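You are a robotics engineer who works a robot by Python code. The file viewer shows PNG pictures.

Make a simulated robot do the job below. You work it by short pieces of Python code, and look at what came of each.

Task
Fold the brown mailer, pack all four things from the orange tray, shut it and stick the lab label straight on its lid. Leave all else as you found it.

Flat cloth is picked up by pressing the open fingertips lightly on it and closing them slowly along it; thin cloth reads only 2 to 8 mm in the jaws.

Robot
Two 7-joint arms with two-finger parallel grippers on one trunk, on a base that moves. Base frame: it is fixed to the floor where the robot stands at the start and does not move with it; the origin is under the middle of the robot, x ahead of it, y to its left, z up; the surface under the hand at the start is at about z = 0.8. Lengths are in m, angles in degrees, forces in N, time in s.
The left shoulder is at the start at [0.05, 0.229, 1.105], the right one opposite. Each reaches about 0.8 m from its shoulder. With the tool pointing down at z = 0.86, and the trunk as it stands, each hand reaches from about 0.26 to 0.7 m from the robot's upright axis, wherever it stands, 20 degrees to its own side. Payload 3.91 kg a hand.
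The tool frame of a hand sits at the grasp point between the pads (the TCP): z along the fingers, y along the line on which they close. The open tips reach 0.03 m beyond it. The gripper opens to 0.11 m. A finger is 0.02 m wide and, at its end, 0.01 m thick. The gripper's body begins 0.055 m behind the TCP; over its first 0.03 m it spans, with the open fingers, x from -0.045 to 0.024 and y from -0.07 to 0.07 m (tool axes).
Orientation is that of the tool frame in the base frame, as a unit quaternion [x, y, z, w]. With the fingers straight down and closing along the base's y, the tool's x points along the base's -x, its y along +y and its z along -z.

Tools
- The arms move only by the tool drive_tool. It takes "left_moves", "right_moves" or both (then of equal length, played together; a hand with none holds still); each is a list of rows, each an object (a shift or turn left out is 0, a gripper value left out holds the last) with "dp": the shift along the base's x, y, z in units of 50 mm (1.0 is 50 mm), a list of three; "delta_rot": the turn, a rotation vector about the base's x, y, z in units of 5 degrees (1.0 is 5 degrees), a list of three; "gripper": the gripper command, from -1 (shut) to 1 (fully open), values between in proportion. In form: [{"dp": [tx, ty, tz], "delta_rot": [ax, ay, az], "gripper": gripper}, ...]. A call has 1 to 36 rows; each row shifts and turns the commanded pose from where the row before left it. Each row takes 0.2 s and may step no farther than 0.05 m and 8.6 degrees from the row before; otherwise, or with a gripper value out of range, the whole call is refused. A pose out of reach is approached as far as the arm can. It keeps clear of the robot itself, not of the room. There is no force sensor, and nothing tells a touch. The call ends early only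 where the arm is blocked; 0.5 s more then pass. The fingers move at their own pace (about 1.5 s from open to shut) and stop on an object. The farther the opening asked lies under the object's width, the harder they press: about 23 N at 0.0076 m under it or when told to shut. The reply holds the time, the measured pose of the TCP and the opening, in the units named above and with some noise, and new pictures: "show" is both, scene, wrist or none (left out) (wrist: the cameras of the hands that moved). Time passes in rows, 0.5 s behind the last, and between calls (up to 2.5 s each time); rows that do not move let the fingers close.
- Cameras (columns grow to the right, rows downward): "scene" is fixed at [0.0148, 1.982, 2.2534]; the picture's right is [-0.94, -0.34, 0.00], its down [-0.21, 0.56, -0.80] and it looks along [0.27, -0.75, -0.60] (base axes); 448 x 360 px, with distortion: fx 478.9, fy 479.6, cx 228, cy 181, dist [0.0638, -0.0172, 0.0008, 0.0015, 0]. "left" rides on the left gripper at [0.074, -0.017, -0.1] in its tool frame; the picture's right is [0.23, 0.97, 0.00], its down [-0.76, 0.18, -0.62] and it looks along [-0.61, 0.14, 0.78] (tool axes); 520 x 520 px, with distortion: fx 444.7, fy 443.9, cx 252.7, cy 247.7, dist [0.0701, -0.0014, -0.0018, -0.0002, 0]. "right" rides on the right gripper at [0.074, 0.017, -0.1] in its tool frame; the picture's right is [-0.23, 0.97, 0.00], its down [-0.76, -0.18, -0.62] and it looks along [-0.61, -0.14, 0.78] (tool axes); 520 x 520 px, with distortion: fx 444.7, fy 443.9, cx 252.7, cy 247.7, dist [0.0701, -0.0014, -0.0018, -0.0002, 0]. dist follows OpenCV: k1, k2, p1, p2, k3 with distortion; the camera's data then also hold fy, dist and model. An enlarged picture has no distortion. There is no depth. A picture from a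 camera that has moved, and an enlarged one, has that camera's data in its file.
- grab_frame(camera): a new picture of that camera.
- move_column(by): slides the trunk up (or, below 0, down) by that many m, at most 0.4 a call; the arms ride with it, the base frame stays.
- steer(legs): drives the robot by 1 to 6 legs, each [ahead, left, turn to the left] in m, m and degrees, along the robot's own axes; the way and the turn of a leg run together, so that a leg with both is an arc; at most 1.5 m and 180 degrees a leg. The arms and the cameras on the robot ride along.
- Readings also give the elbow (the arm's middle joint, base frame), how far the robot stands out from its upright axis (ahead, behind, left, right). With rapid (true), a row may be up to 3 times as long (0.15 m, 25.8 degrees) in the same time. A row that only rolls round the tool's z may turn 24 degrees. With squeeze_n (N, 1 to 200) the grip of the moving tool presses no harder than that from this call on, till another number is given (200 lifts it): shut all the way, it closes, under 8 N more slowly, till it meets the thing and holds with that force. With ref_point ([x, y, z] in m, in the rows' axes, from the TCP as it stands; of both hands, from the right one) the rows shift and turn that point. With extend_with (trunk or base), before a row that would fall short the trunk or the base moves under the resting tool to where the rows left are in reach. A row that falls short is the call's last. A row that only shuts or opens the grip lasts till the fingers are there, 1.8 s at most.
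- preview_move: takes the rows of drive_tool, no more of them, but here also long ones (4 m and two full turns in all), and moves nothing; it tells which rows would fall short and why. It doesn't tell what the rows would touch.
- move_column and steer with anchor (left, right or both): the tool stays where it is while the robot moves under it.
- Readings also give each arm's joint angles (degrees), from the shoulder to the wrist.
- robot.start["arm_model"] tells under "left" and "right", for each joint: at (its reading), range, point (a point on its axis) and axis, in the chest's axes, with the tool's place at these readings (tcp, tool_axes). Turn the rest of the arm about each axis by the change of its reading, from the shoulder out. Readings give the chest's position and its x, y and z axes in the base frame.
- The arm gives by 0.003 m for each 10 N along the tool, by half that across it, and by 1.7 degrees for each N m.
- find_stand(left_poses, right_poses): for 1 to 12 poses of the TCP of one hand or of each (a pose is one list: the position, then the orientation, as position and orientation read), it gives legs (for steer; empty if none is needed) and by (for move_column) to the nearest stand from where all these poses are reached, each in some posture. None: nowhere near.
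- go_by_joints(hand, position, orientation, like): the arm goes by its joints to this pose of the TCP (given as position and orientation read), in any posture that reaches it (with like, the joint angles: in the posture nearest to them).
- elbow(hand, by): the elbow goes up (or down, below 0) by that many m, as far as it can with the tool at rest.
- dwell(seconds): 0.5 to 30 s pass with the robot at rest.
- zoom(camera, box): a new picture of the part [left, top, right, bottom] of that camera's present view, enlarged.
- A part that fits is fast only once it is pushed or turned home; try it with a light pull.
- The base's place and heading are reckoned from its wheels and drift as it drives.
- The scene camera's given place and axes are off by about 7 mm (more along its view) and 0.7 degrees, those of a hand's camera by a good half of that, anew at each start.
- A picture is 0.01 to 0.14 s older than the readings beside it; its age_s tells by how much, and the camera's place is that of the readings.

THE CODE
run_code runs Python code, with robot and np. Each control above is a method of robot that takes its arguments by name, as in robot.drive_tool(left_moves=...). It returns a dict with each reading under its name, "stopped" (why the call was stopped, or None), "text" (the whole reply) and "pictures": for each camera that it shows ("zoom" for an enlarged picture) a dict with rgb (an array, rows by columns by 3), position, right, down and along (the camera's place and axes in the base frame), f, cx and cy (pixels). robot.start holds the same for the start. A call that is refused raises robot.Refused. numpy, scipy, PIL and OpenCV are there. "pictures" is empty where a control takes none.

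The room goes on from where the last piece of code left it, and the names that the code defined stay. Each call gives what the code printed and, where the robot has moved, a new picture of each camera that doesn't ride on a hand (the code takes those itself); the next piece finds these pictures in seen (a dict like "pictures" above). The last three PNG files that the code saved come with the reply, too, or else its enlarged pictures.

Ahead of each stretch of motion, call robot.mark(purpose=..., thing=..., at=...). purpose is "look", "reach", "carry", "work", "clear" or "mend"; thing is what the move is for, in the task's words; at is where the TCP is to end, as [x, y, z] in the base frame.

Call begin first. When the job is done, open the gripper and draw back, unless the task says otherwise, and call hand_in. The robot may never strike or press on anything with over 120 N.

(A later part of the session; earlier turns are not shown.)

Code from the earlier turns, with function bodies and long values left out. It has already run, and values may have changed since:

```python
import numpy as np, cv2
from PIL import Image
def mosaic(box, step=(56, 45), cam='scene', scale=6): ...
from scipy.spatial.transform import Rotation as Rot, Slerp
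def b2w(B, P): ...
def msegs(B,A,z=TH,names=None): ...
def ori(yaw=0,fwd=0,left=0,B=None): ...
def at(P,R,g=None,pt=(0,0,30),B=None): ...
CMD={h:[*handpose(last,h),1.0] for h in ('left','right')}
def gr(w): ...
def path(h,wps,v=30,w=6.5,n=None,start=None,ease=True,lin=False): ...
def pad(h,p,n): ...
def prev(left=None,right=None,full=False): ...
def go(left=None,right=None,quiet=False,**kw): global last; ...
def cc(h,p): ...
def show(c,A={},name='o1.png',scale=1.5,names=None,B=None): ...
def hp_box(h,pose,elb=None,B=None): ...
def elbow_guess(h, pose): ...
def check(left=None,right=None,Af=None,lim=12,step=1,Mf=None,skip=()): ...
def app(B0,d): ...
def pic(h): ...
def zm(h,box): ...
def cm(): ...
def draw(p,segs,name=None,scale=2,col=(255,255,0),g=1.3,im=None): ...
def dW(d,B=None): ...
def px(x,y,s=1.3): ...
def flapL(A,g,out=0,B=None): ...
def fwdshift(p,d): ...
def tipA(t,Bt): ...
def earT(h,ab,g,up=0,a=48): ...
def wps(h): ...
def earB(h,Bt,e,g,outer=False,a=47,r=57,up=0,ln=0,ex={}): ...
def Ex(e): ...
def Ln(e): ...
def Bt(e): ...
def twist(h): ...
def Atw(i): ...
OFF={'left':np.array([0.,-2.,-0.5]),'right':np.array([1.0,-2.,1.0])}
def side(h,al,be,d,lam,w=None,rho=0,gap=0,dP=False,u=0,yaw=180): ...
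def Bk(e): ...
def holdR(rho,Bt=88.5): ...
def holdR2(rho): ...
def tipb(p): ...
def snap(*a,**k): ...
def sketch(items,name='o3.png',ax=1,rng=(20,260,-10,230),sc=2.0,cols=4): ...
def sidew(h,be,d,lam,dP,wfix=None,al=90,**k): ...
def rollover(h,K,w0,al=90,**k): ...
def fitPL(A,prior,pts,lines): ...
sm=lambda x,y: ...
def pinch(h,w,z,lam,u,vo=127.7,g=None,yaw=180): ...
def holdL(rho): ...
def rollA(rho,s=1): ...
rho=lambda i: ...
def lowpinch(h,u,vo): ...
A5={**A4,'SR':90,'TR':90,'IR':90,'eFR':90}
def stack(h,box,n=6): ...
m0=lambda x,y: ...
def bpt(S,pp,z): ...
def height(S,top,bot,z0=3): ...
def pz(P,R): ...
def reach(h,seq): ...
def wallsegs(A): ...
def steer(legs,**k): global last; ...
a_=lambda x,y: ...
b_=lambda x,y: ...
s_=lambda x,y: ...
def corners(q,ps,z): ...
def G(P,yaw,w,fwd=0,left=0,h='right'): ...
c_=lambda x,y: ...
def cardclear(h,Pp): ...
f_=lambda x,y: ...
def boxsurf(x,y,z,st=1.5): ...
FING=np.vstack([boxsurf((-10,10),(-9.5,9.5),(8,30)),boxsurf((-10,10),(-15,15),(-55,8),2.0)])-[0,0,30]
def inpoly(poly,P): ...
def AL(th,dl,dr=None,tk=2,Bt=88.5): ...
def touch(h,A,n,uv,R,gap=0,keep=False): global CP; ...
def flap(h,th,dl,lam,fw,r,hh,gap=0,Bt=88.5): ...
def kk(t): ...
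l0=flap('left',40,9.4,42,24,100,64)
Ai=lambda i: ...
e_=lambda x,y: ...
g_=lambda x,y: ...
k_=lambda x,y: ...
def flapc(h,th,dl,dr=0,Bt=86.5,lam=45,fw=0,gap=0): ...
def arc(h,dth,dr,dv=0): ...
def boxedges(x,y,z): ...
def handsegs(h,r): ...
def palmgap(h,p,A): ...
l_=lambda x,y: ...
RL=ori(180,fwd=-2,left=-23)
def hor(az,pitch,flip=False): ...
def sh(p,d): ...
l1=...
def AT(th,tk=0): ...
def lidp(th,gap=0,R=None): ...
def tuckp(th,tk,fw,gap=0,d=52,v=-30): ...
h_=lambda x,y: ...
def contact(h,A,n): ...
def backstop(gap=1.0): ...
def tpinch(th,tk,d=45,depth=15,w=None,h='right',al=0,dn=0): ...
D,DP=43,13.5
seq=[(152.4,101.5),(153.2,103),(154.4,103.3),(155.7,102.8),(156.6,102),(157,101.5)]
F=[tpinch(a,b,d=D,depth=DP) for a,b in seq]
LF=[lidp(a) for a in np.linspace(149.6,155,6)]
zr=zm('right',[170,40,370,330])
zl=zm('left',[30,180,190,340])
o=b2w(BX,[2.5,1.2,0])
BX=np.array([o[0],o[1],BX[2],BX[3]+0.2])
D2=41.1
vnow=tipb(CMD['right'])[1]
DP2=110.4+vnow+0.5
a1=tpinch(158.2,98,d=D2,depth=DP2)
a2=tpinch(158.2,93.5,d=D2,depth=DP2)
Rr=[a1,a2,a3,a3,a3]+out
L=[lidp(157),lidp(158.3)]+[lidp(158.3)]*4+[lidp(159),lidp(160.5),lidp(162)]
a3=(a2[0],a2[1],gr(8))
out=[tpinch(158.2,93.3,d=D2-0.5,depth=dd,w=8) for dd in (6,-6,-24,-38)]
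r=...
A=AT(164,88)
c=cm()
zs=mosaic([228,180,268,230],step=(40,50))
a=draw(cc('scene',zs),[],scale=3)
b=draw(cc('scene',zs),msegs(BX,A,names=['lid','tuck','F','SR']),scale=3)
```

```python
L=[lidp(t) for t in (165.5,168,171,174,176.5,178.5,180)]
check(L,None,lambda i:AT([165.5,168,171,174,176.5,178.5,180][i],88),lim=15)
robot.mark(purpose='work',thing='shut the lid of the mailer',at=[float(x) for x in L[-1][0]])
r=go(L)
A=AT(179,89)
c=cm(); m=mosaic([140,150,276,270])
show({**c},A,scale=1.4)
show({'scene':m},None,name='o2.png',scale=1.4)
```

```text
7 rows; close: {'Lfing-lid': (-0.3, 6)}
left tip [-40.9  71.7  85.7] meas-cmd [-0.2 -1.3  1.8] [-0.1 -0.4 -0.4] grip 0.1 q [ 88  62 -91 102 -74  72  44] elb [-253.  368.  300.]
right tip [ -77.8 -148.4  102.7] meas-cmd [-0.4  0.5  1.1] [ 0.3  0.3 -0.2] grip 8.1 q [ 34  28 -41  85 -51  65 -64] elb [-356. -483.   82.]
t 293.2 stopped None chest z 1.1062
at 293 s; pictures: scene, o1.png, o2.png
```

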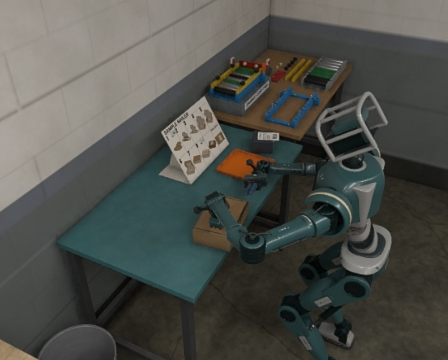

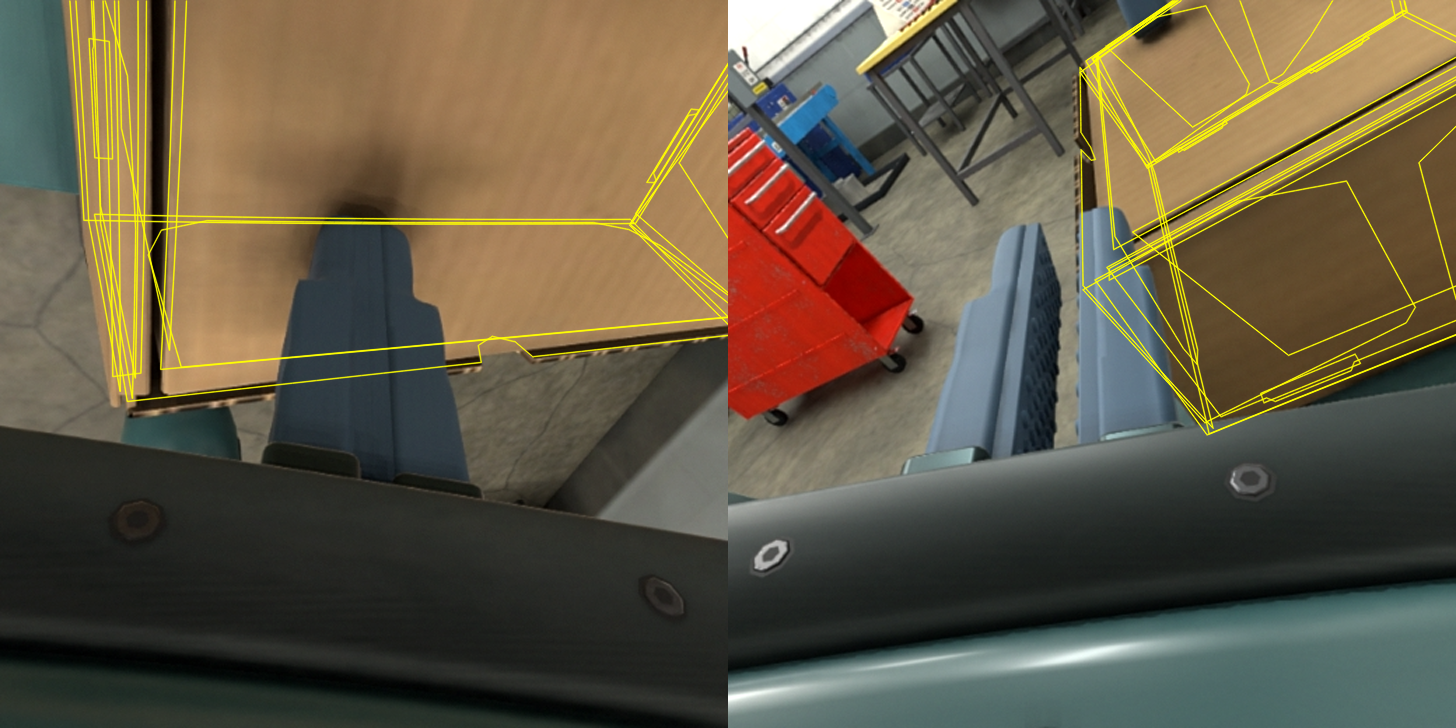

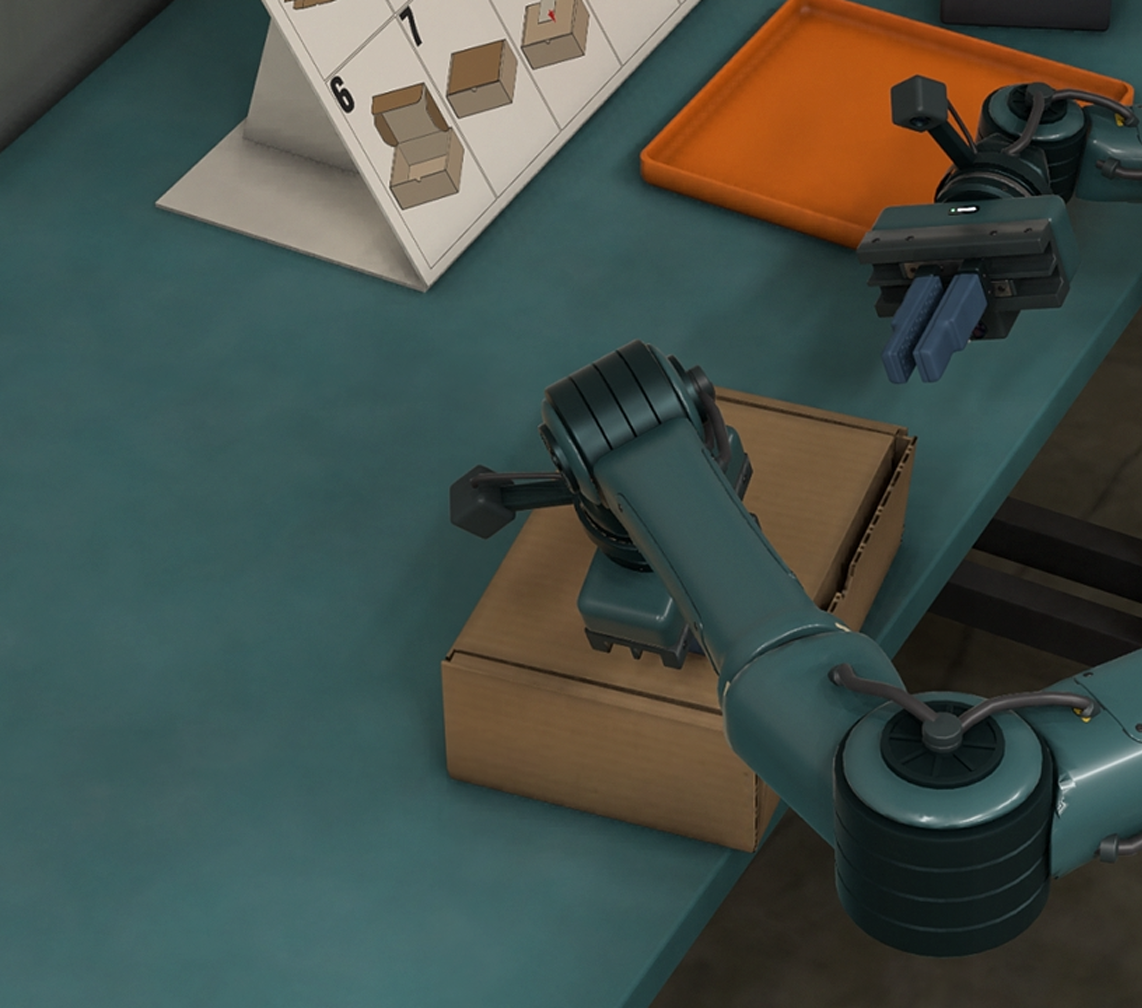

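```python
zr=zm('right',[230,20,420,230]); zl=zm('left',[50,200,170,320])
zs=mosaic([220,190,264,240],step=(44,50))
Image.fromarray(np.hstack([draw(cc('right',zr),[],scale=1.5),draw(cc('left',zl),[],scale=1.5)])).save('o1.png')
Image.fromarray(draw(cc('scene',zs),[],scale=3)).save('o2.png')
```

```text
at 293 s; pictures: o1.png, o2.png
```

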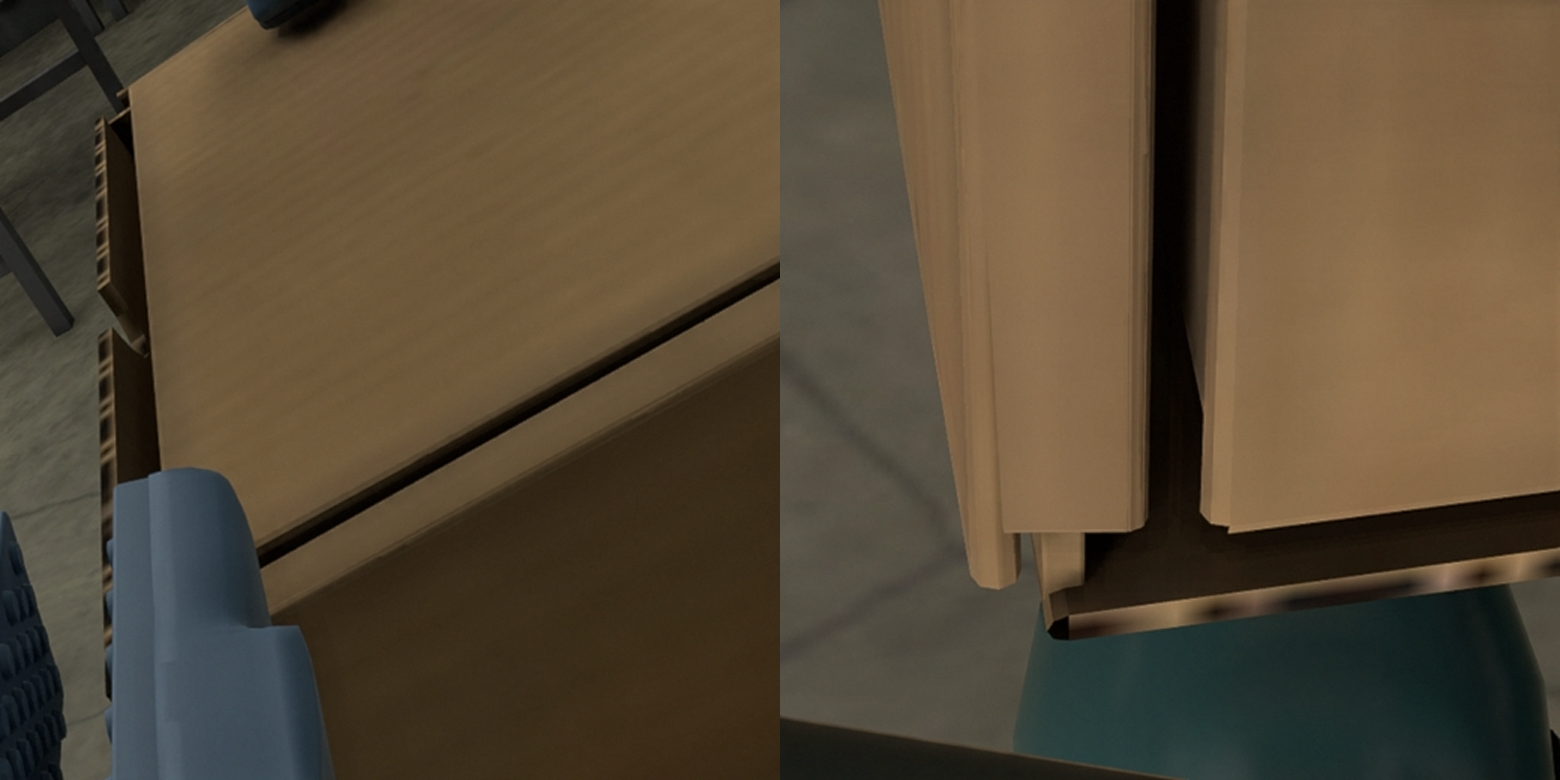

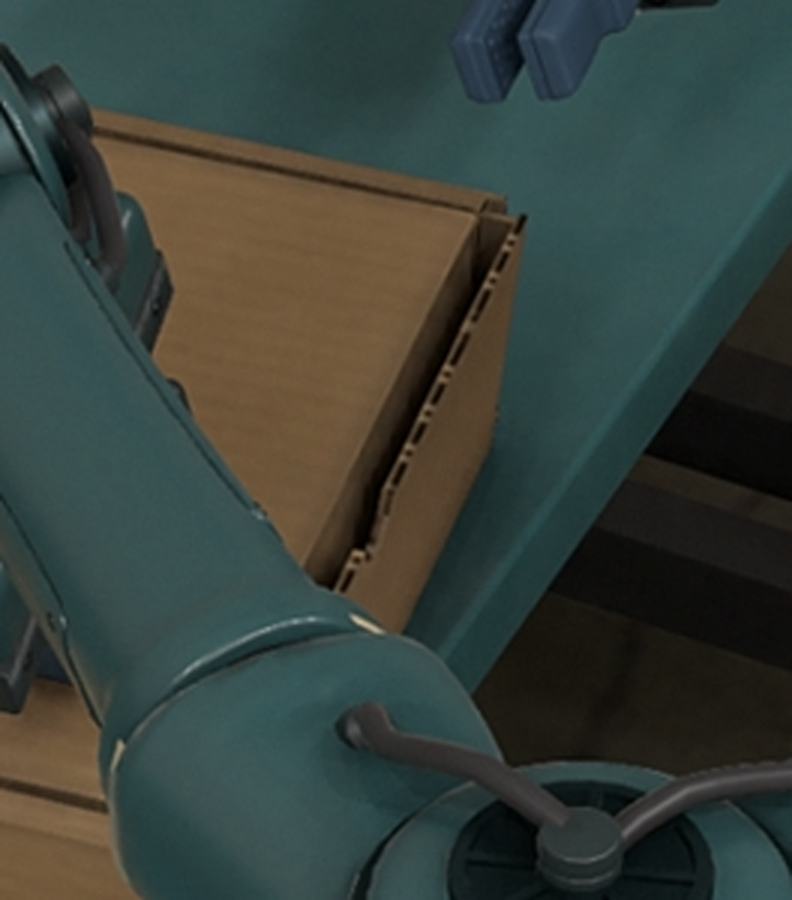

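```python
zl_=lambda x,y:px(x-780,y,1.5); zr_=lambda x,y:px(x,y,1.5); zs_=lambda x,y:px(x,y,3); m_=lambda x,y:px(x,y,1.4)
pts=[('left',zl,'F',-160.3,122.3,0,zl_(1069,638)),
     ('left',zl,'TL',-79.7,204.0,0,zl_(1003,531)),
     ('left',zl,'TL',-79.4,210.4,0,zl_(1128,531)),
     ('left',zl,'lid',321.1,114.9,0,zl_(1230,526)),
     ('scene',zs,'F',-160.3,-122.3,0,zs_(527,217)),
     ('scene',zs,'SR',-83.7,-204,0,zs_(507,200)),
     ('scene',m,'SL',83.7,125.6,0,m_(448,776)),
     ('scene',m,'SL',-83.7,125.6,0,m_(753,850)),
     ('scene',m,'SL',83.7,204,0,m_(442,664)),
     ('right',zr,'lid',321.1,114.9,0,zr_(130,87))]
lines=[('right',zr,'lid',(321.1,114.9,0),(321.1,-114.9,0),[zr_(140,220),zr_(160,450)]),
       ('right',zr,'F',(-160.3,122.3,0),(-160.3,-122.3,0),[zr_(95,130),zr_(99,340),zr_(103,600)]),
       ('right',zr,'lid',(160.8,-114.9,0),(321.1,-114.9,0),[zr_(270,533),zr_(770,252)]),
       ('right',zr,'TR',(79.7,-204,0),(-79.7,-204,0),[zr_(275,606),zr_(770,322)])]
Af=fitPL(AT(179.5,88),{'tx':8,'ty':8,'rz':3,'lid':4,'F':3,'B':3},pts,lines)
print(Af['lid']+Af['B'])
Image.fromarray(np.hstack([draw(cc('right',zr),msegs(BX,Af,z=0,names=['lid','F','TR','SR']),scale=1.5),draw(cc('left',zl),msegs(BX,Af,z=0,names=['lid','F','TL','SL']),scale=1.5)])).save('o1.png')
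```

```text
{'tx': -2.2, 'ty': 0.5, 'rz': 1.1, 'lid': 89.0, 'F': 85.1, 'B': 90.4} [-2.5 -1.   2.4  8.6  1.9 -3.9 -9.3  0.2  0.7 -0.9  0.7 -1.9 -0.7 -1.7  1.9  0.4 -1.3 -2.4 -3.8 -4.7 -0.7  2.  -4.3 -2.2  0.9 -0.5  3.4 -5.8  1.8]
179.38366866864254
at 293 s; pictures: o1.png
```

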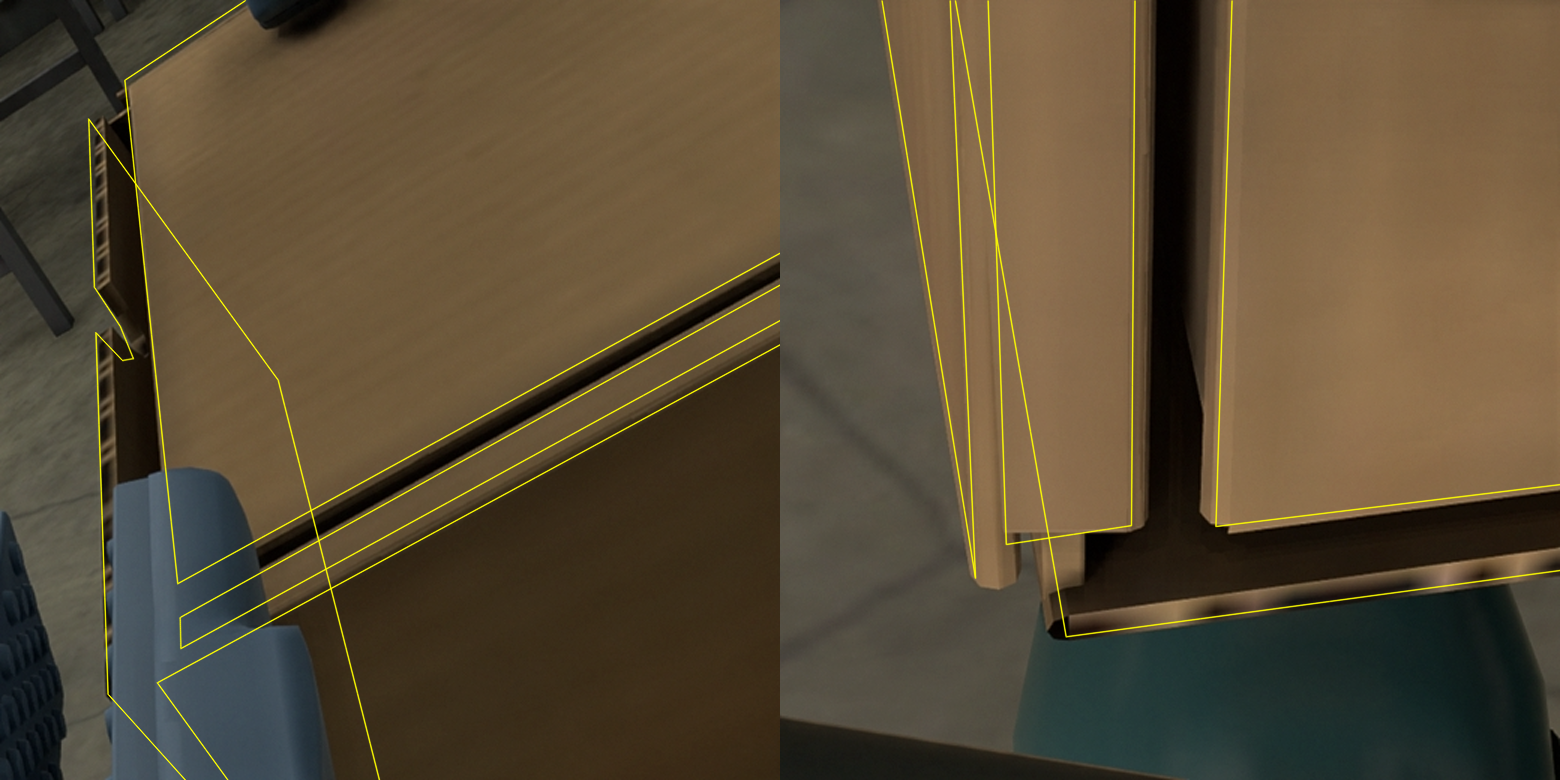

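```python
BX=np.array(app(BX,(Af['tx'],Af['ty'],Af['rz']))); BT=90.3; A5['F']=85; print(BX)
SL2=mosaic([246,122,290,166],step=(44,44))
Image.fromarray(draw(cc('scene',SL2),[],scale=4)).save('o1.png')
```

```text
[0.5692 0.4762 0.8007 0.1277]
at 293 s; pictures: o1.png
```

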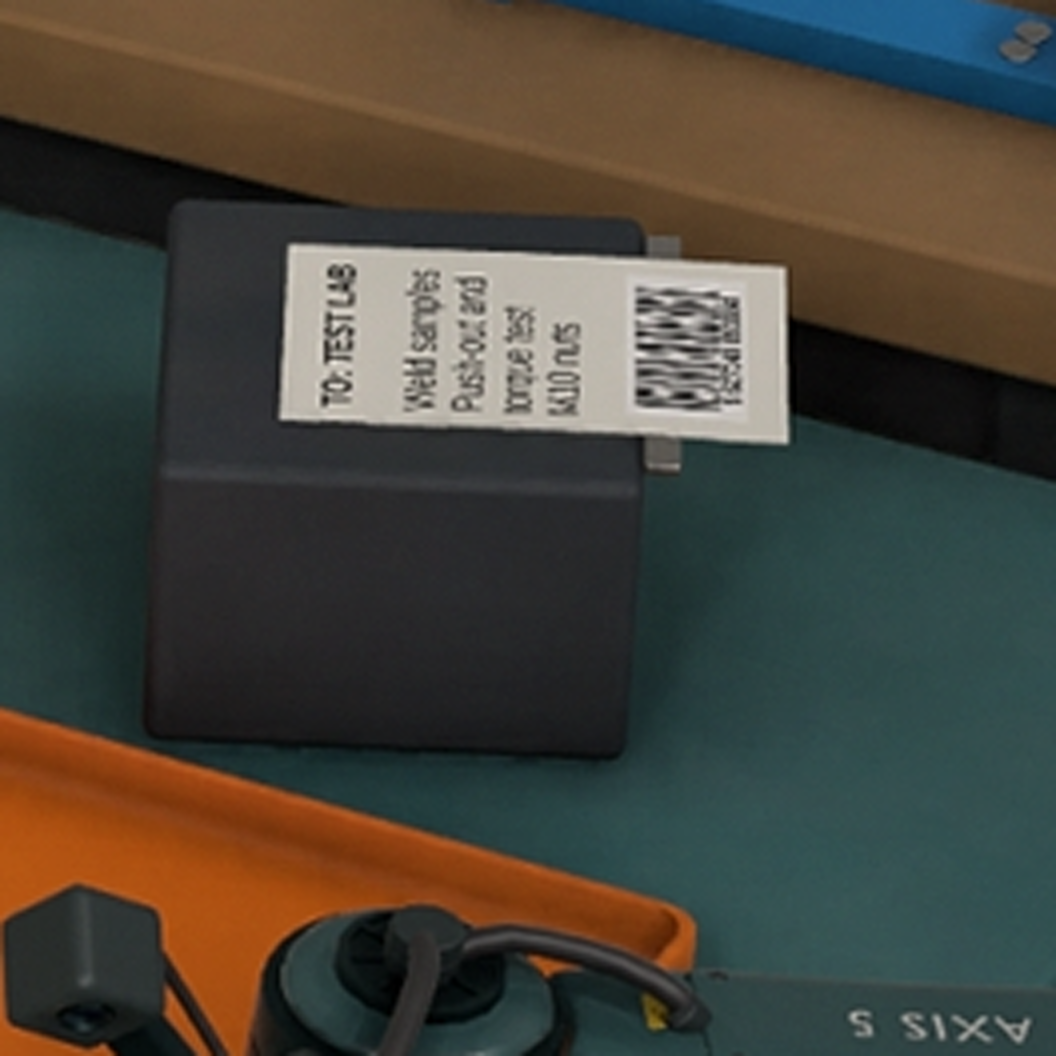

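```python
q=cc('scene',SL2); f4=lambda x,y:px(x,y,4)
for z in (72,):
    C=np.array([bpt(q,f4(*p),z) for p in [(279,420),(289,243),(788,267),(789,443)]]); print(z,C.round(1), np.linalg.norm(C-np.roll(C,1,0),axis=1).round(1))
print('bottom',bpt(q,f4(147,738),0).round(1),bpt(q,f4(625,757),0).round(1),'top',bpt(q,f4(160,472),72).round(1),bpt(q,f4(642,487),72).round(1),'peel',bpt(q,f4(681,458),72).round(1),bpt(q,f4(681,238),72).round(1))
LABC=C.copy(); ne=(C[2]+C[3])/2; fe=(C[0]+C[1])/2; az=np.degrees(np.arctan2(*(fe-ne)[1::-1])); print(ne,fe,az)
LABW=np.array([b2w(BX,c_) for c_ in C])
# orientation for pushing F
def horr(az,pitch,roll): return hor(az,pitch)*Rot.from_euler('z',roll,degrees=True)
Rb=Rot.from_euler('z',-BX[3],degrees=True)
print((Rb*CMD['right'][1]).as_matrix().round(2))
for ro in (-45,45): print(ro,(Rb*horr(30,12,ro)).as_matrix().round(2))
```

```text
72 [[  26.  -653.7   72. ]
 [  45.4 -728.4   72. ]
 [ -66.2 -755.9   72. ]
 [ -85.2 -682.    72. ]] [114.8  77.2 115.   76.3]
bottom [  45.9 -624.4    0. ] [ -59.1 -652.6    0. ] top [  45.1 -623.9   72. ] [ -58.7 -653.3   72. ] peel [ -63.9 -667.9   72. ] [ -39.6 -760.3   72. ]
[ -75.7075 -718.9726   72.    ] [  35.7103 -691.0495   72.    ] 14.069450297087691
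[[ 0.32  0.95  0.02]
 [-0.01 -0.02  1.  ]
 [ 0.95 -0.32 -0.  ]]
-45 [[ 0.48  0.23  0.85]
 [-0.54 -0.69  0.49]
 [ 0.69 -0.69 -0.21]]
45 [[ 0.23 -0.48  0.85]
 [-0.69  0.54  0.49]
 [-0.69 -0.69 -0.21]]
at 293 s; pictures: none, as the robot has not moved
```

```python
RF=horr(35,12,-45)
def fp(Fa,gap=0,v=25,A=None): return touch('right',{**AT(180,88),'F':Fa},'F',(-82.4-67,v),RF,gap,keep=True)
r0=CMD['right']; sl=Slerp([0,1],Rot.concatenate([r0[1],RF]))
w1=at([-112,-128,92],sl(0.3),-1); w2=at([-122,-50,76],sl(0.75),-1)
Rr=path('right',[w1,w2,fp(85,14),fp(85,2)],v=[35,35,35,15])
l0=CMD['left']; l1=(l0[0]+[0,0,-0.0035],l0[1],-1)
L=pad('left',path('left',[l1],n=4),len(Rr))
push=[fp(87.5),fp(90),fp(91.5),fp(91.5)]
print([tipb(p).round() for p in Rr+push])
check(L,Rr,AT(180,88),lim=25)
prev(L+[l1]*4,Rr+push)
```

```text
Traceback (most recent call last):
  File "code176", line 6, in <module>
    Rr=path('right',[w1,w2,fp(85,14),fp(85,2)],v=[35,35,35,15])
                           ~~^^^^^^^
  File "code176", line 3, in fp
    def fp(Fa,gap=0,v=25,A=None): return touch('right',{**AT(180,88),'F':Fa},'F',(-82.4-67,v),RF,gap,keep=True)
                                         ~~~~~^^^^^^^^^^^^^^^^^^^^^^^^^^^^^^^^^^^^^^^^^^^^^^^^^^^^^^^^^^^^^^^^^
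  File "code130", line 7, in touch
    m=inpoly(PAN[n][1],Fp[:,:2]+uv); t=Fp[m,2].max(); CP=(Fp[m][Fp[m,2]>t-0.4,:2].mean(0)+uv,t); t+=gap
                                       ~~~~~~~~~~~^^
ValueError: zero-size array to reduction operation maximum which has no identity
at 293 s; pictures: none, as the robot has not moved
```

```python
Fq=FING@(Rb*RF).as_matrix().T; i=Fq[:,0].argmax(); cpF=Fq[Fq[:,0]>Fq[i,0]-0.3].mean(0); print(cpF)
def fp(Fa,gap=0,v=25,z=66):
    u=-83.9-(z-1.5)*np.tan(np.radians(90-Fa))-gap
    return at(np.array([u,v,z])-cpF+OFF['right'],RF,-1)
Rr=path('right',[w1,w2,fp(85,14),fp(85,2)],v=[35,35,35,15])
l0=CMD['left']; l1=(l0[0]+[0,0,-0.0035],l0[1],-1)
L=pad('left',path('left',[l1],n=4),len(Rr))
push=[fp(87.5),fp(90),fp(91.5),fp(91.5)]
print([tipb(p).round().tolist() for p in Rr+push])
check(L,Rr,AT(180,88),lim=25)
prev(L+[l1]*4,Rr+push)
```

```text
[  7.969  -11.2528   0.3458]
[[-86.0, -146.0, 100.0], [-99.0, -140.0, 97.0], [-109.0, -132.0, 94.0], [-114.0, -123.0, 90.0], [-118.0, -109.0, 87.0], [-121.0, -92.0, 83.0], [-123.0, -72.0, 80.0], [-122.0, -50.0, 76.0], [-119.0, -13.0, 72.0], [-115.0, 26.0, 68.0], [-108.0, 36.0, 66.0], [-100.0, 36.0, 66.0], [-95.0, 36.0, 66.0], [-92.0, 36.0, 66.0], [-90.0, 36.0, 66.0], [-90.0, 36.0, 66.0]]
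12 rows; close: {'Lfing-lid': (0.3, 2), 'Lfing-dL': (22.8, 3), 'Rfing-F': (2.0, 11), 'Rfing-eFR': (17.6, 2), 'Rfing-SR': (16.9, 1), 'Rfing-TR': (19.0, 1), 'Rfing-IR': (24.5, 1), 'Rfing-lid': (15.9, 11), 'Rfing-tuck': (11.2, 11)}
16 rows: every row is in reach
at 293 s; pictures: scene
```

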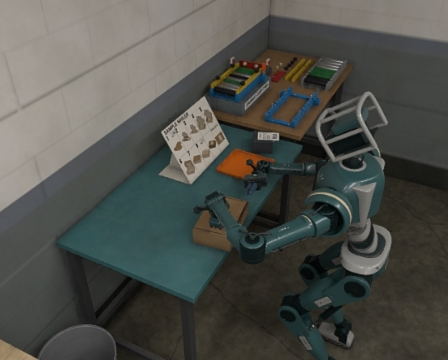

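```python
robot.mark(purpose='work',thing='press the lid and front wall of the mailer home',at=[float(x) for x in push[-1][0]])
r=go(L+[l1]*3,Rr+push[:3])
c=cm(); m=mosaic([140,150,276,270])
show({**c},{**AT(180.5,88),'F':90},scale=1.4)
zl=zm('left',[50,200,170,320]); zs=mosaic([220,190,264,240],step=(44,50))
Image.fromarray(np.hstack([draw(cc('left',zl),[],scale=900/520),draw(cc('scene',zs),[],scale=3)])).save('o2.png')
```

```text
left tip [-36.9  71.5  80.7] meas-cmd [ 0.3 -1.7  0.3] [-0.1 -0.2 -0.4] grip 0.1 q [ 88  62 -92 102 -74  72  44] elb [-243.  370.  297.]
right tip [-89.6  36.2  66.3] meas-cmd [0.5 0.5 0. ] [ 0.1 -0.1 -0.2] grip 0.0 q [ 55  10 -97 108 -23 -59 -52] elb [-269. -387.  125.]
t 296.8 stopped None chest z 1.1067
at 297 s; pictures: scene, o1.png, o2.png
```

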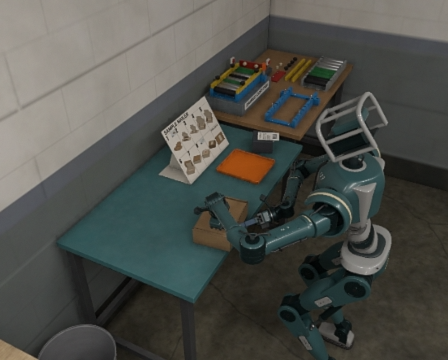

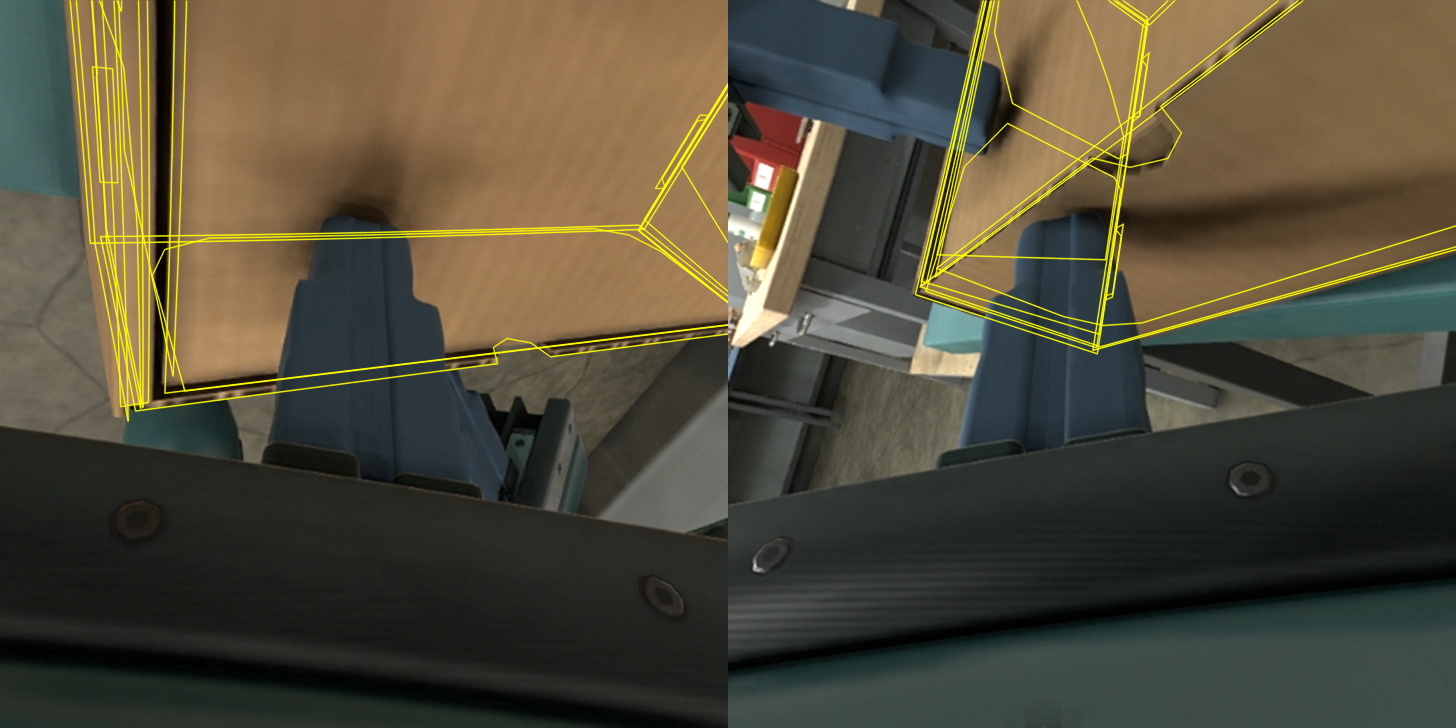

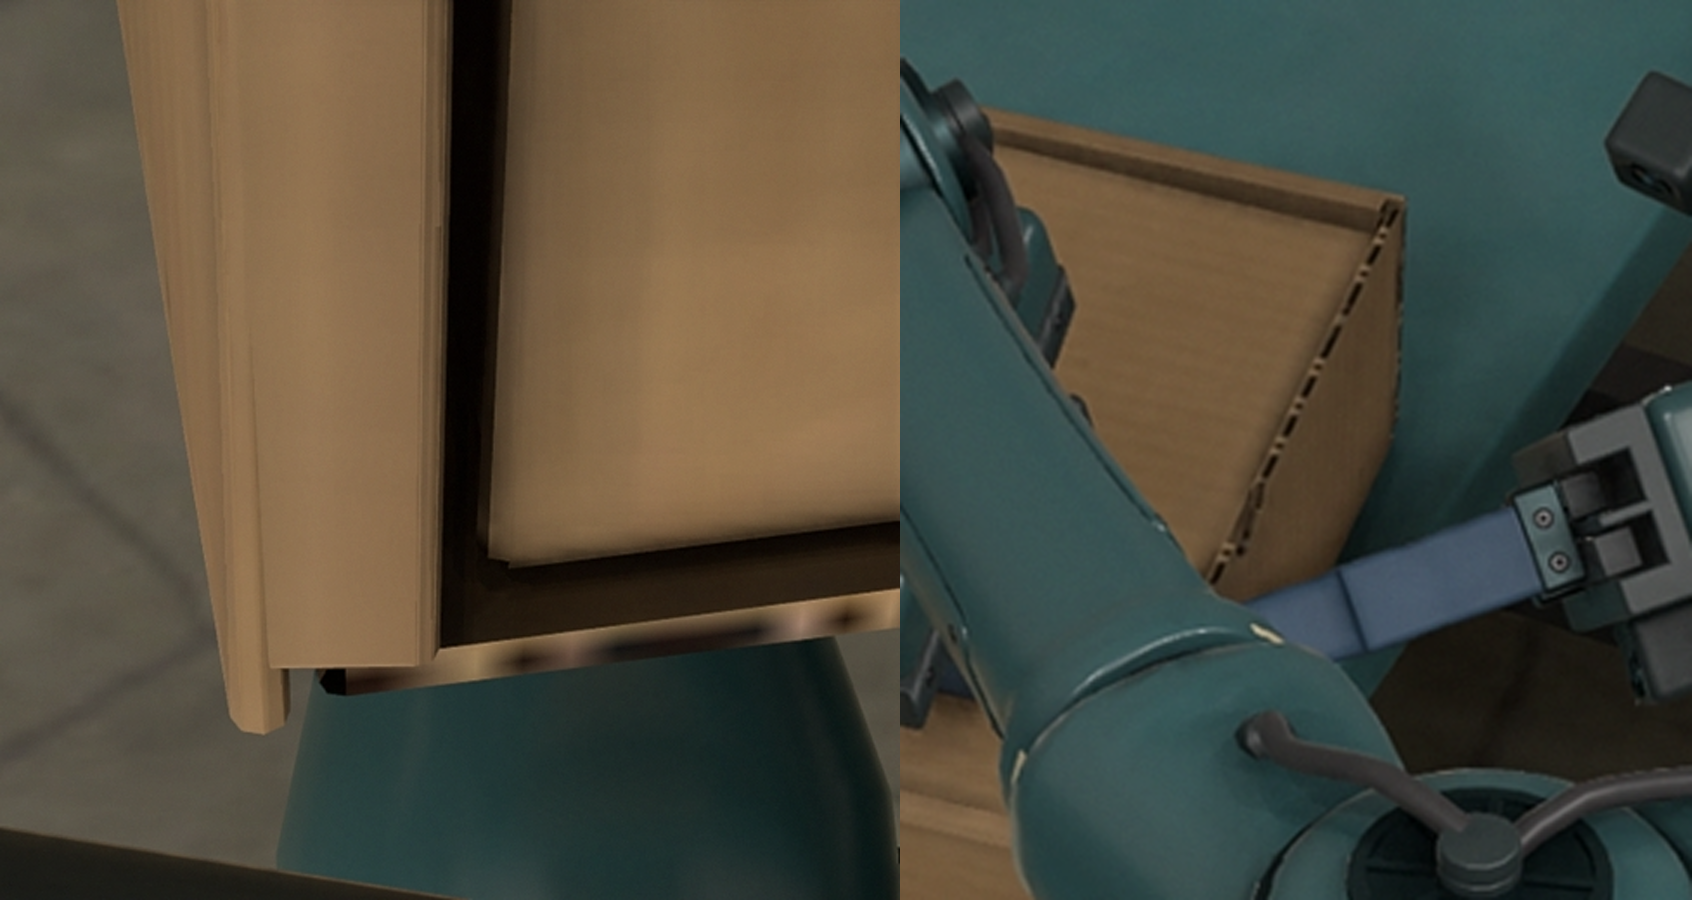

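```python
LAZ=az; dl=np.array([np.cos(np.radians(LAZ)),np.sin(np.radians(LAZ)),0])
def labp(s,pitch=8,w=None,dz=0,dv=0):  # tip s mm past the label's near end
    return at(ne+dl*s+[0,0,dz]+dv*np.array([-dl[1],dl[0],0])+OFF['right'],hor(LAZ,pitch),-1 if w is None else gr(w))
r0=CMD['right']; l0=CMD['left']
sl_end=(r0[0]+dW([35,0,-4]) ,r0[1],-1) if 'dW' in globals() else None
print(tipb(sl_end))
S1=path('right',[sl_end],v=9)
back=(sl_end[0]+dW([-25,-14,12]),r0[1],-1)
v1=at([-95,-130,130],horr(20,22,-35),gr(8)); v2=at([-90,-420,150],horr(8,25,-15),gr(20)); v3=labp(-55,12,26,dz=28,dv=40)
pre=labp(-30,8,26)
S2=path('right',[back,v1,v2,v3,pre],v=[25,48,48,45,20],start=S1[-1])
print(len(S1),len(S2))
check(None,S2,{**AT(181,88),'F':90,'tx':35},lim=30)
r=prev(right=S2+[labp(14,8,26)])
```

```text
[-55.18    35.7528  62.1542]
5 23
23 rows; close: {'Lfing-F': (-1.1, 0), 'Lfing-lid': (-1.1, 0), 'Lfing-tuck': (-0.4, 0), 'Lfing-dL': (24.4, 22), 'Lfing-TL': (26.2, 0), 'Lfing-IL': (26.2, 0), 'Rfing-F': (9.3, 0), 'Rfing-lid': (16.5, 0), 'Rfing-tuck': (13.1, 0)}
24 rows: every row is in reach
at 297 s; pictures: scene
```

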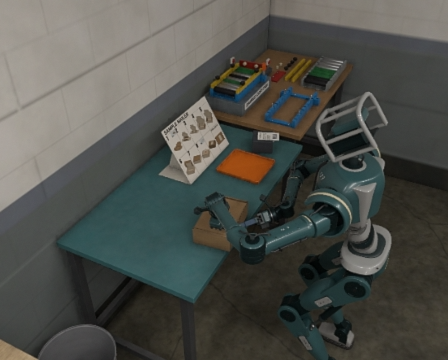

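```python
lu=(l0[0]+dW([0,0,10]),l0[1],-1)
lh=at([65,75,160],ori(180,fwd=-2,left=-23),-1)
La=[(l0[0]+dW([0,0,4]),l0[1],-1),(l0[0]+dW([1,0,14]),l0[1],-1)]
Lb=path('left',[at([-5,74,125],RL,-1),lh],start=La[-1],n=6)
S1=path('right',[sl_end],n=6)
Ls=La+Lb; Rs=[tuple(r0),tuple(r0)]+S1
check(Ls,Rs,None,lim=40)
robot.mark(purpose='mend',thing='slide the shut mailer in from the table edge',at=[float(x) for x in sl_end[0]])
r=go(Ls,Rs)
c=cm(); m=mosaic([140,150,276,270])
show({**c},{**AT(181,88),'F':90,'tx':35},scale=1.4,names=['lid','F','SL','SR','TL','TR','B'])
show({'scene':m},None,name='o2.png',scale=1.4)
N=mosaic([236,90,348,180]); Image.fromarray(draw(cc('scene',N),[],scale=2)).save('o3.png')
```

```text
8 rows; close: {'Rbody-table': (35.0, 7)}
left tip [ 66.   72.1 158.3] meas-cmd [ 1.2 -2.9 -1.7] [ 0.   0.  -0.8] grip 0.1 q [ 94  46 -86  70 -69  86  33] elb [-186.  306.  323.]
right tip [-55.2  36.3  62.3] meas-cmd [-0.   0.5  0. ] [ 0.2 -0.1 -0.1] grip 0.0 q [ 56   9 -95 102 -22 -53 -51] elb [-264. -383.  130.]
t 298.7 stopped None chest z 1.1067
at 299 s; pictures: scene, o1.png, o2.png, o3.png
```

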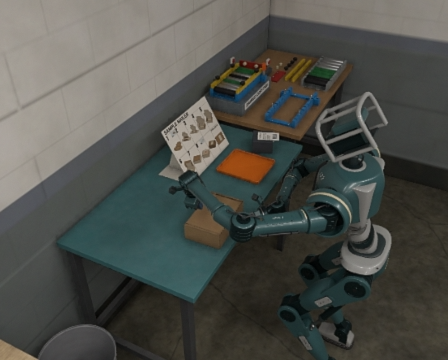

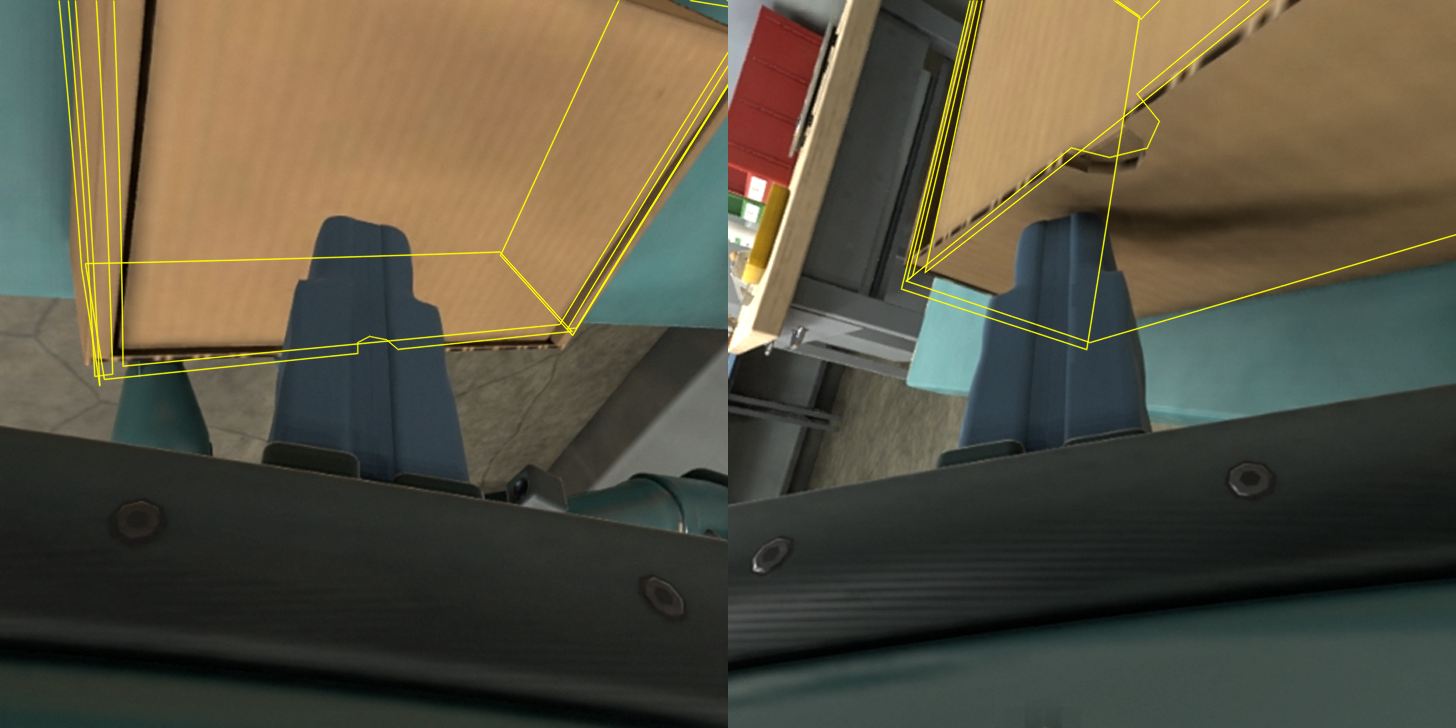

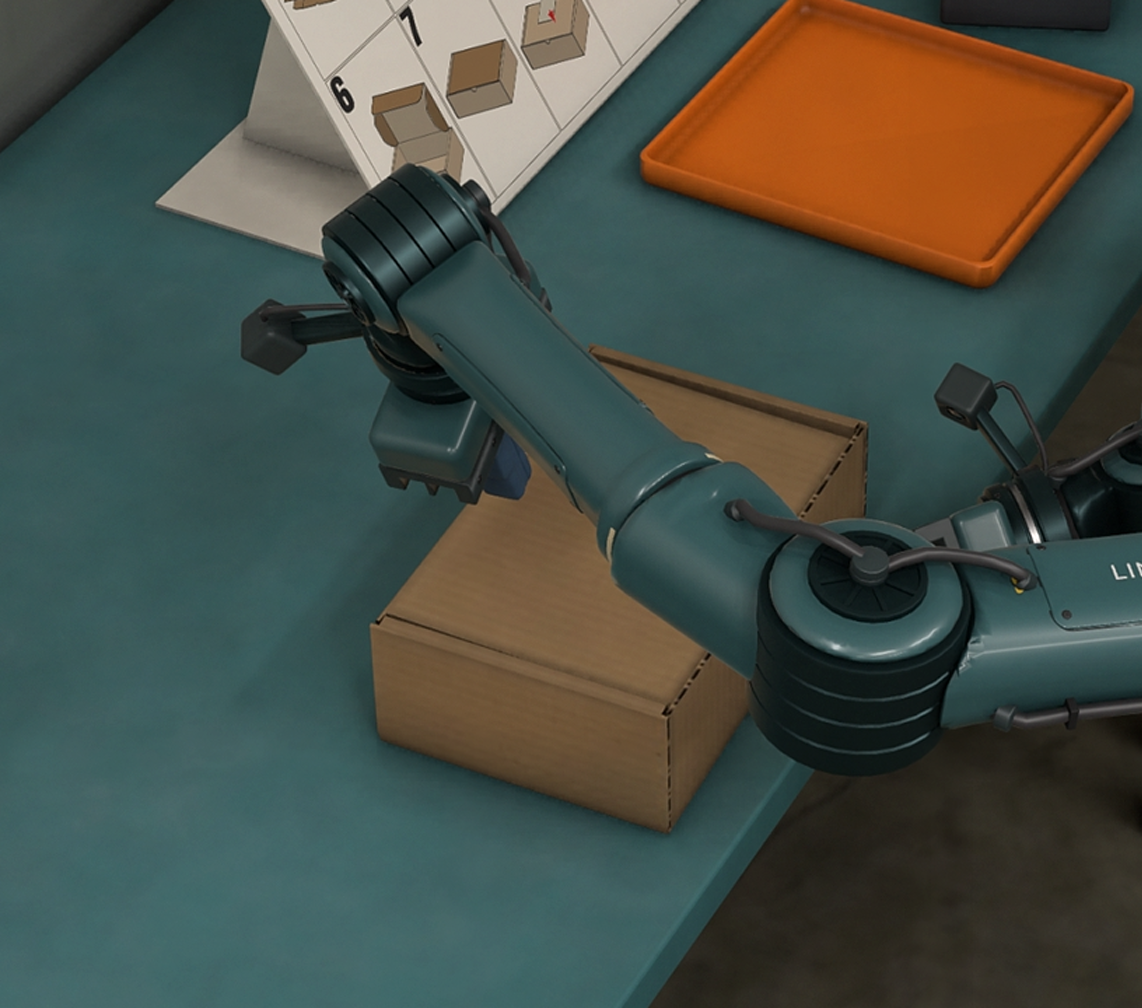

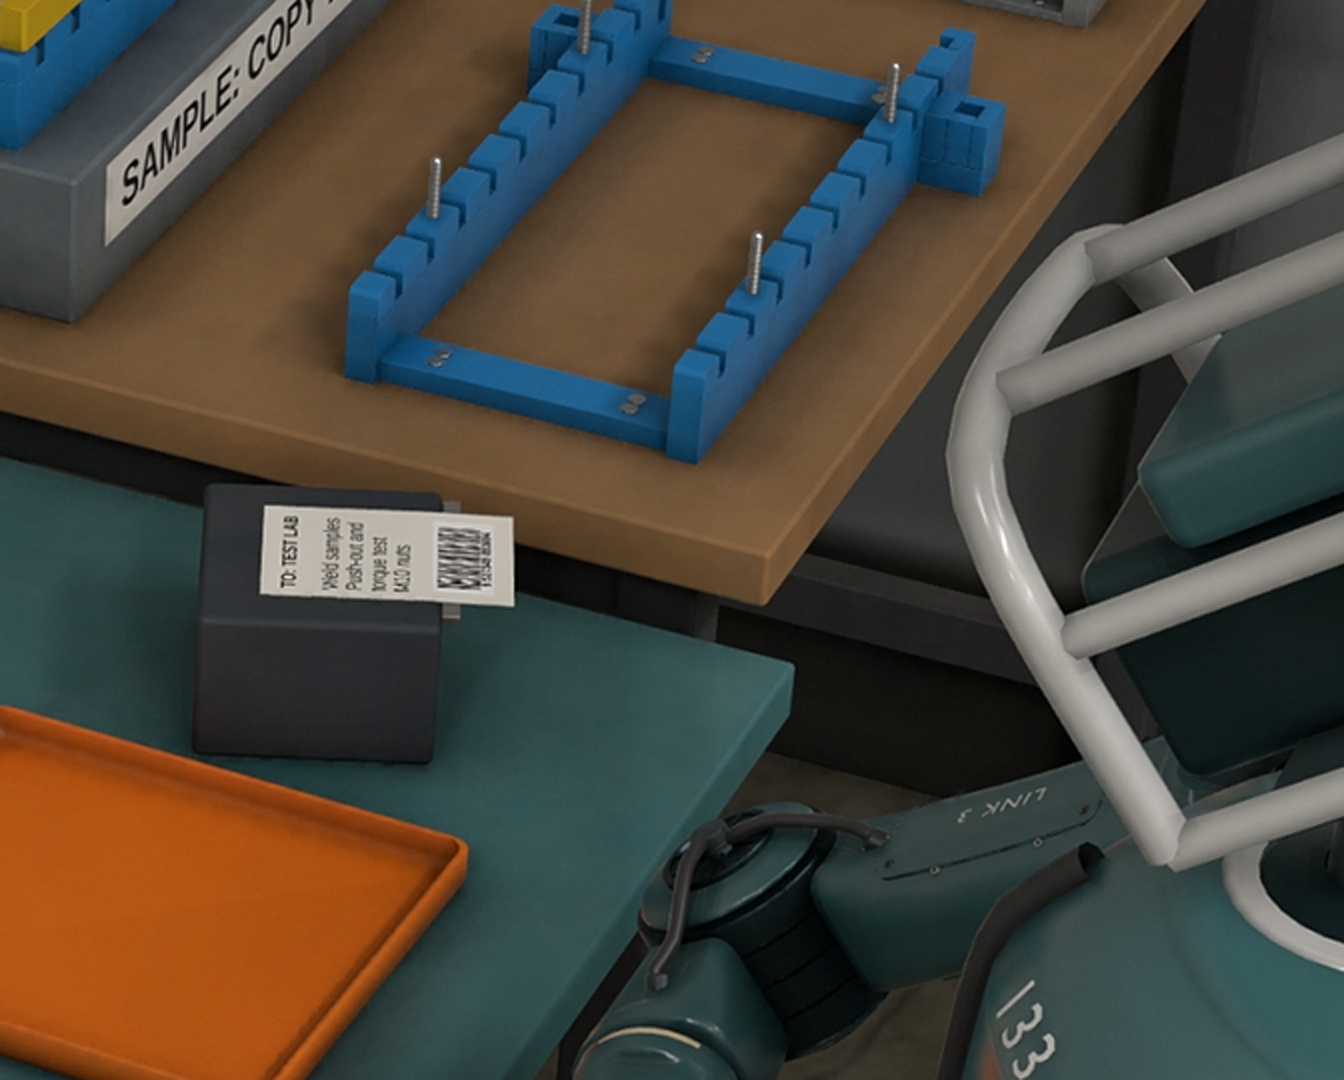

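```python
qn=cc('scene',N); f2=lambda x,y:px(x,y,2)
print('table corner',bpt(qn,f2(793,665),0).round(), bpt(qn,f2(5,458),0).round(),'tray corner',bpt(qn,f2(465,845),20).round())
for z in (-50,0,50,100): print(z,'bench corner',bpt(qn,f2(767,560),z).round(),bpt(qn,f2(5,368),z).round(),'frame',bpt(qn,f2(695,462),z).round())
for p in (pre,labp(14,8,26)):
    H=hp_box('right',p,elbow_guess('right',p))
    print({k:(v.min(0).round().tolist(),v.max(0).round().tolist()) for k,v in H.items()})
```

```text
table corner [-197. -787.    0.] [ 209. -845.    0.] tray corner [ -96. -564.   20.]
-50 bench corner [-153. -956.  -50.] [  264. -1012.   -50.] frame [  -98. -1037.   -50.]
0 bench corner [-166. -874.    0.] [ 237. -929.    0.] frame [-113. -953.    0.]
50 bench corner [-179. -793.   50.] [ 210. -846.   50.] frame [-127. -869.   50.]
100 bench corner [-192. -712.  100.] [ 183. -763.  100.] frame [-142. -785.  100.]
{'fing': ([-194.0, -760.0, 48.0], [-99.0, -716.0, 114.0]), 'body': ([-249.0, -785.0, 23.0], [-172.0, -703.0, 153.0]), 'wrist': ([-366.0, -830.0, 50.0], [-223.0, -719.0, 150.0]), 'cam': ([-266.0, -863.0, 50.0], [-193.0, -793.0, 99.0]), 'fore': ([-358.0, -785.0, 61.0], [-263.0, -476.0, 183.0])}
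{'fing': ([-152.0, -749.0, 48.0], [-57.0, -706.0, 114.0]), 'body': ([-207.0, -774.0, 23.0], [-130.0, -693.0, 153.0]), 'wrist': ([-324.0, -819.0, 50.0], [-180.0, -708.0, 150.0]), 'cam': ([-223.0, -852.0, 50.0], [-151.0, -783.0, 99.0]), 'fore': ([-338.0, -775.0, 62.0], [-232.0, -465.0, 185.0])}
at 299 s; pictures: none, as the robot has not moved
```

```python
PIT=10
pre=labp(-22,PIT,26); v3=labp(-55,14,26,dz=28,dv=40)
S2=path('right',[back,v1,v2,v3,pre],v=[25,48,48,45,20])
check(None,S2,{**AT(181,88),'F':90,'tx':37,'rz':-5},lim=30)
prev(right=S2+[labp(14,PIT,26)])
robot.mark(purpose='reach',thing='lab label',at=[float(x) for x in labp(15,PIT)[0]])
r=go(right=S2)
pr=pic('right'); SL3=mosaic([246,122,302,166],step=(56,44))
segs=[(LABW[i],LABW[(i+1)%4]) for i in range(4)]
Image.fromarray(draw(cc('right',pr),segs,scale=2)).save('o1.png')
Image.fromarray(draw(cc('scene',SL3),segs,scale=3)).save('o2.png')
```

```text
23 rows; close: {'Rfing-F': (12.9, 0), 'Rfing-lid': (19.9, 0), 'Rfing-tuck': (16.7, 0)}
24 rows: every row is in reach
left tip [ 66.4  72.3 158.2] meas-cmd [ 1.5 -2.7 -1.8] [-0.1 -0.1 -0.3] grip 0.1 q [ 94  46 -87  71 -69  86  34] elb [-183.  305.  324.]
right tip [ -95.8 -725.2   71.4] meas-cmd [ 1.2 -0.3 -1.2] [-0.1 -0.2 -0.1] grip 25.0 q [  65   83 -102   64   35   49  -38] elb [-506. -629.  276.]
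t 303.7 stopped None chest z 1.1047
at 304 s; pictures: scene, o1.png, o2.png
```

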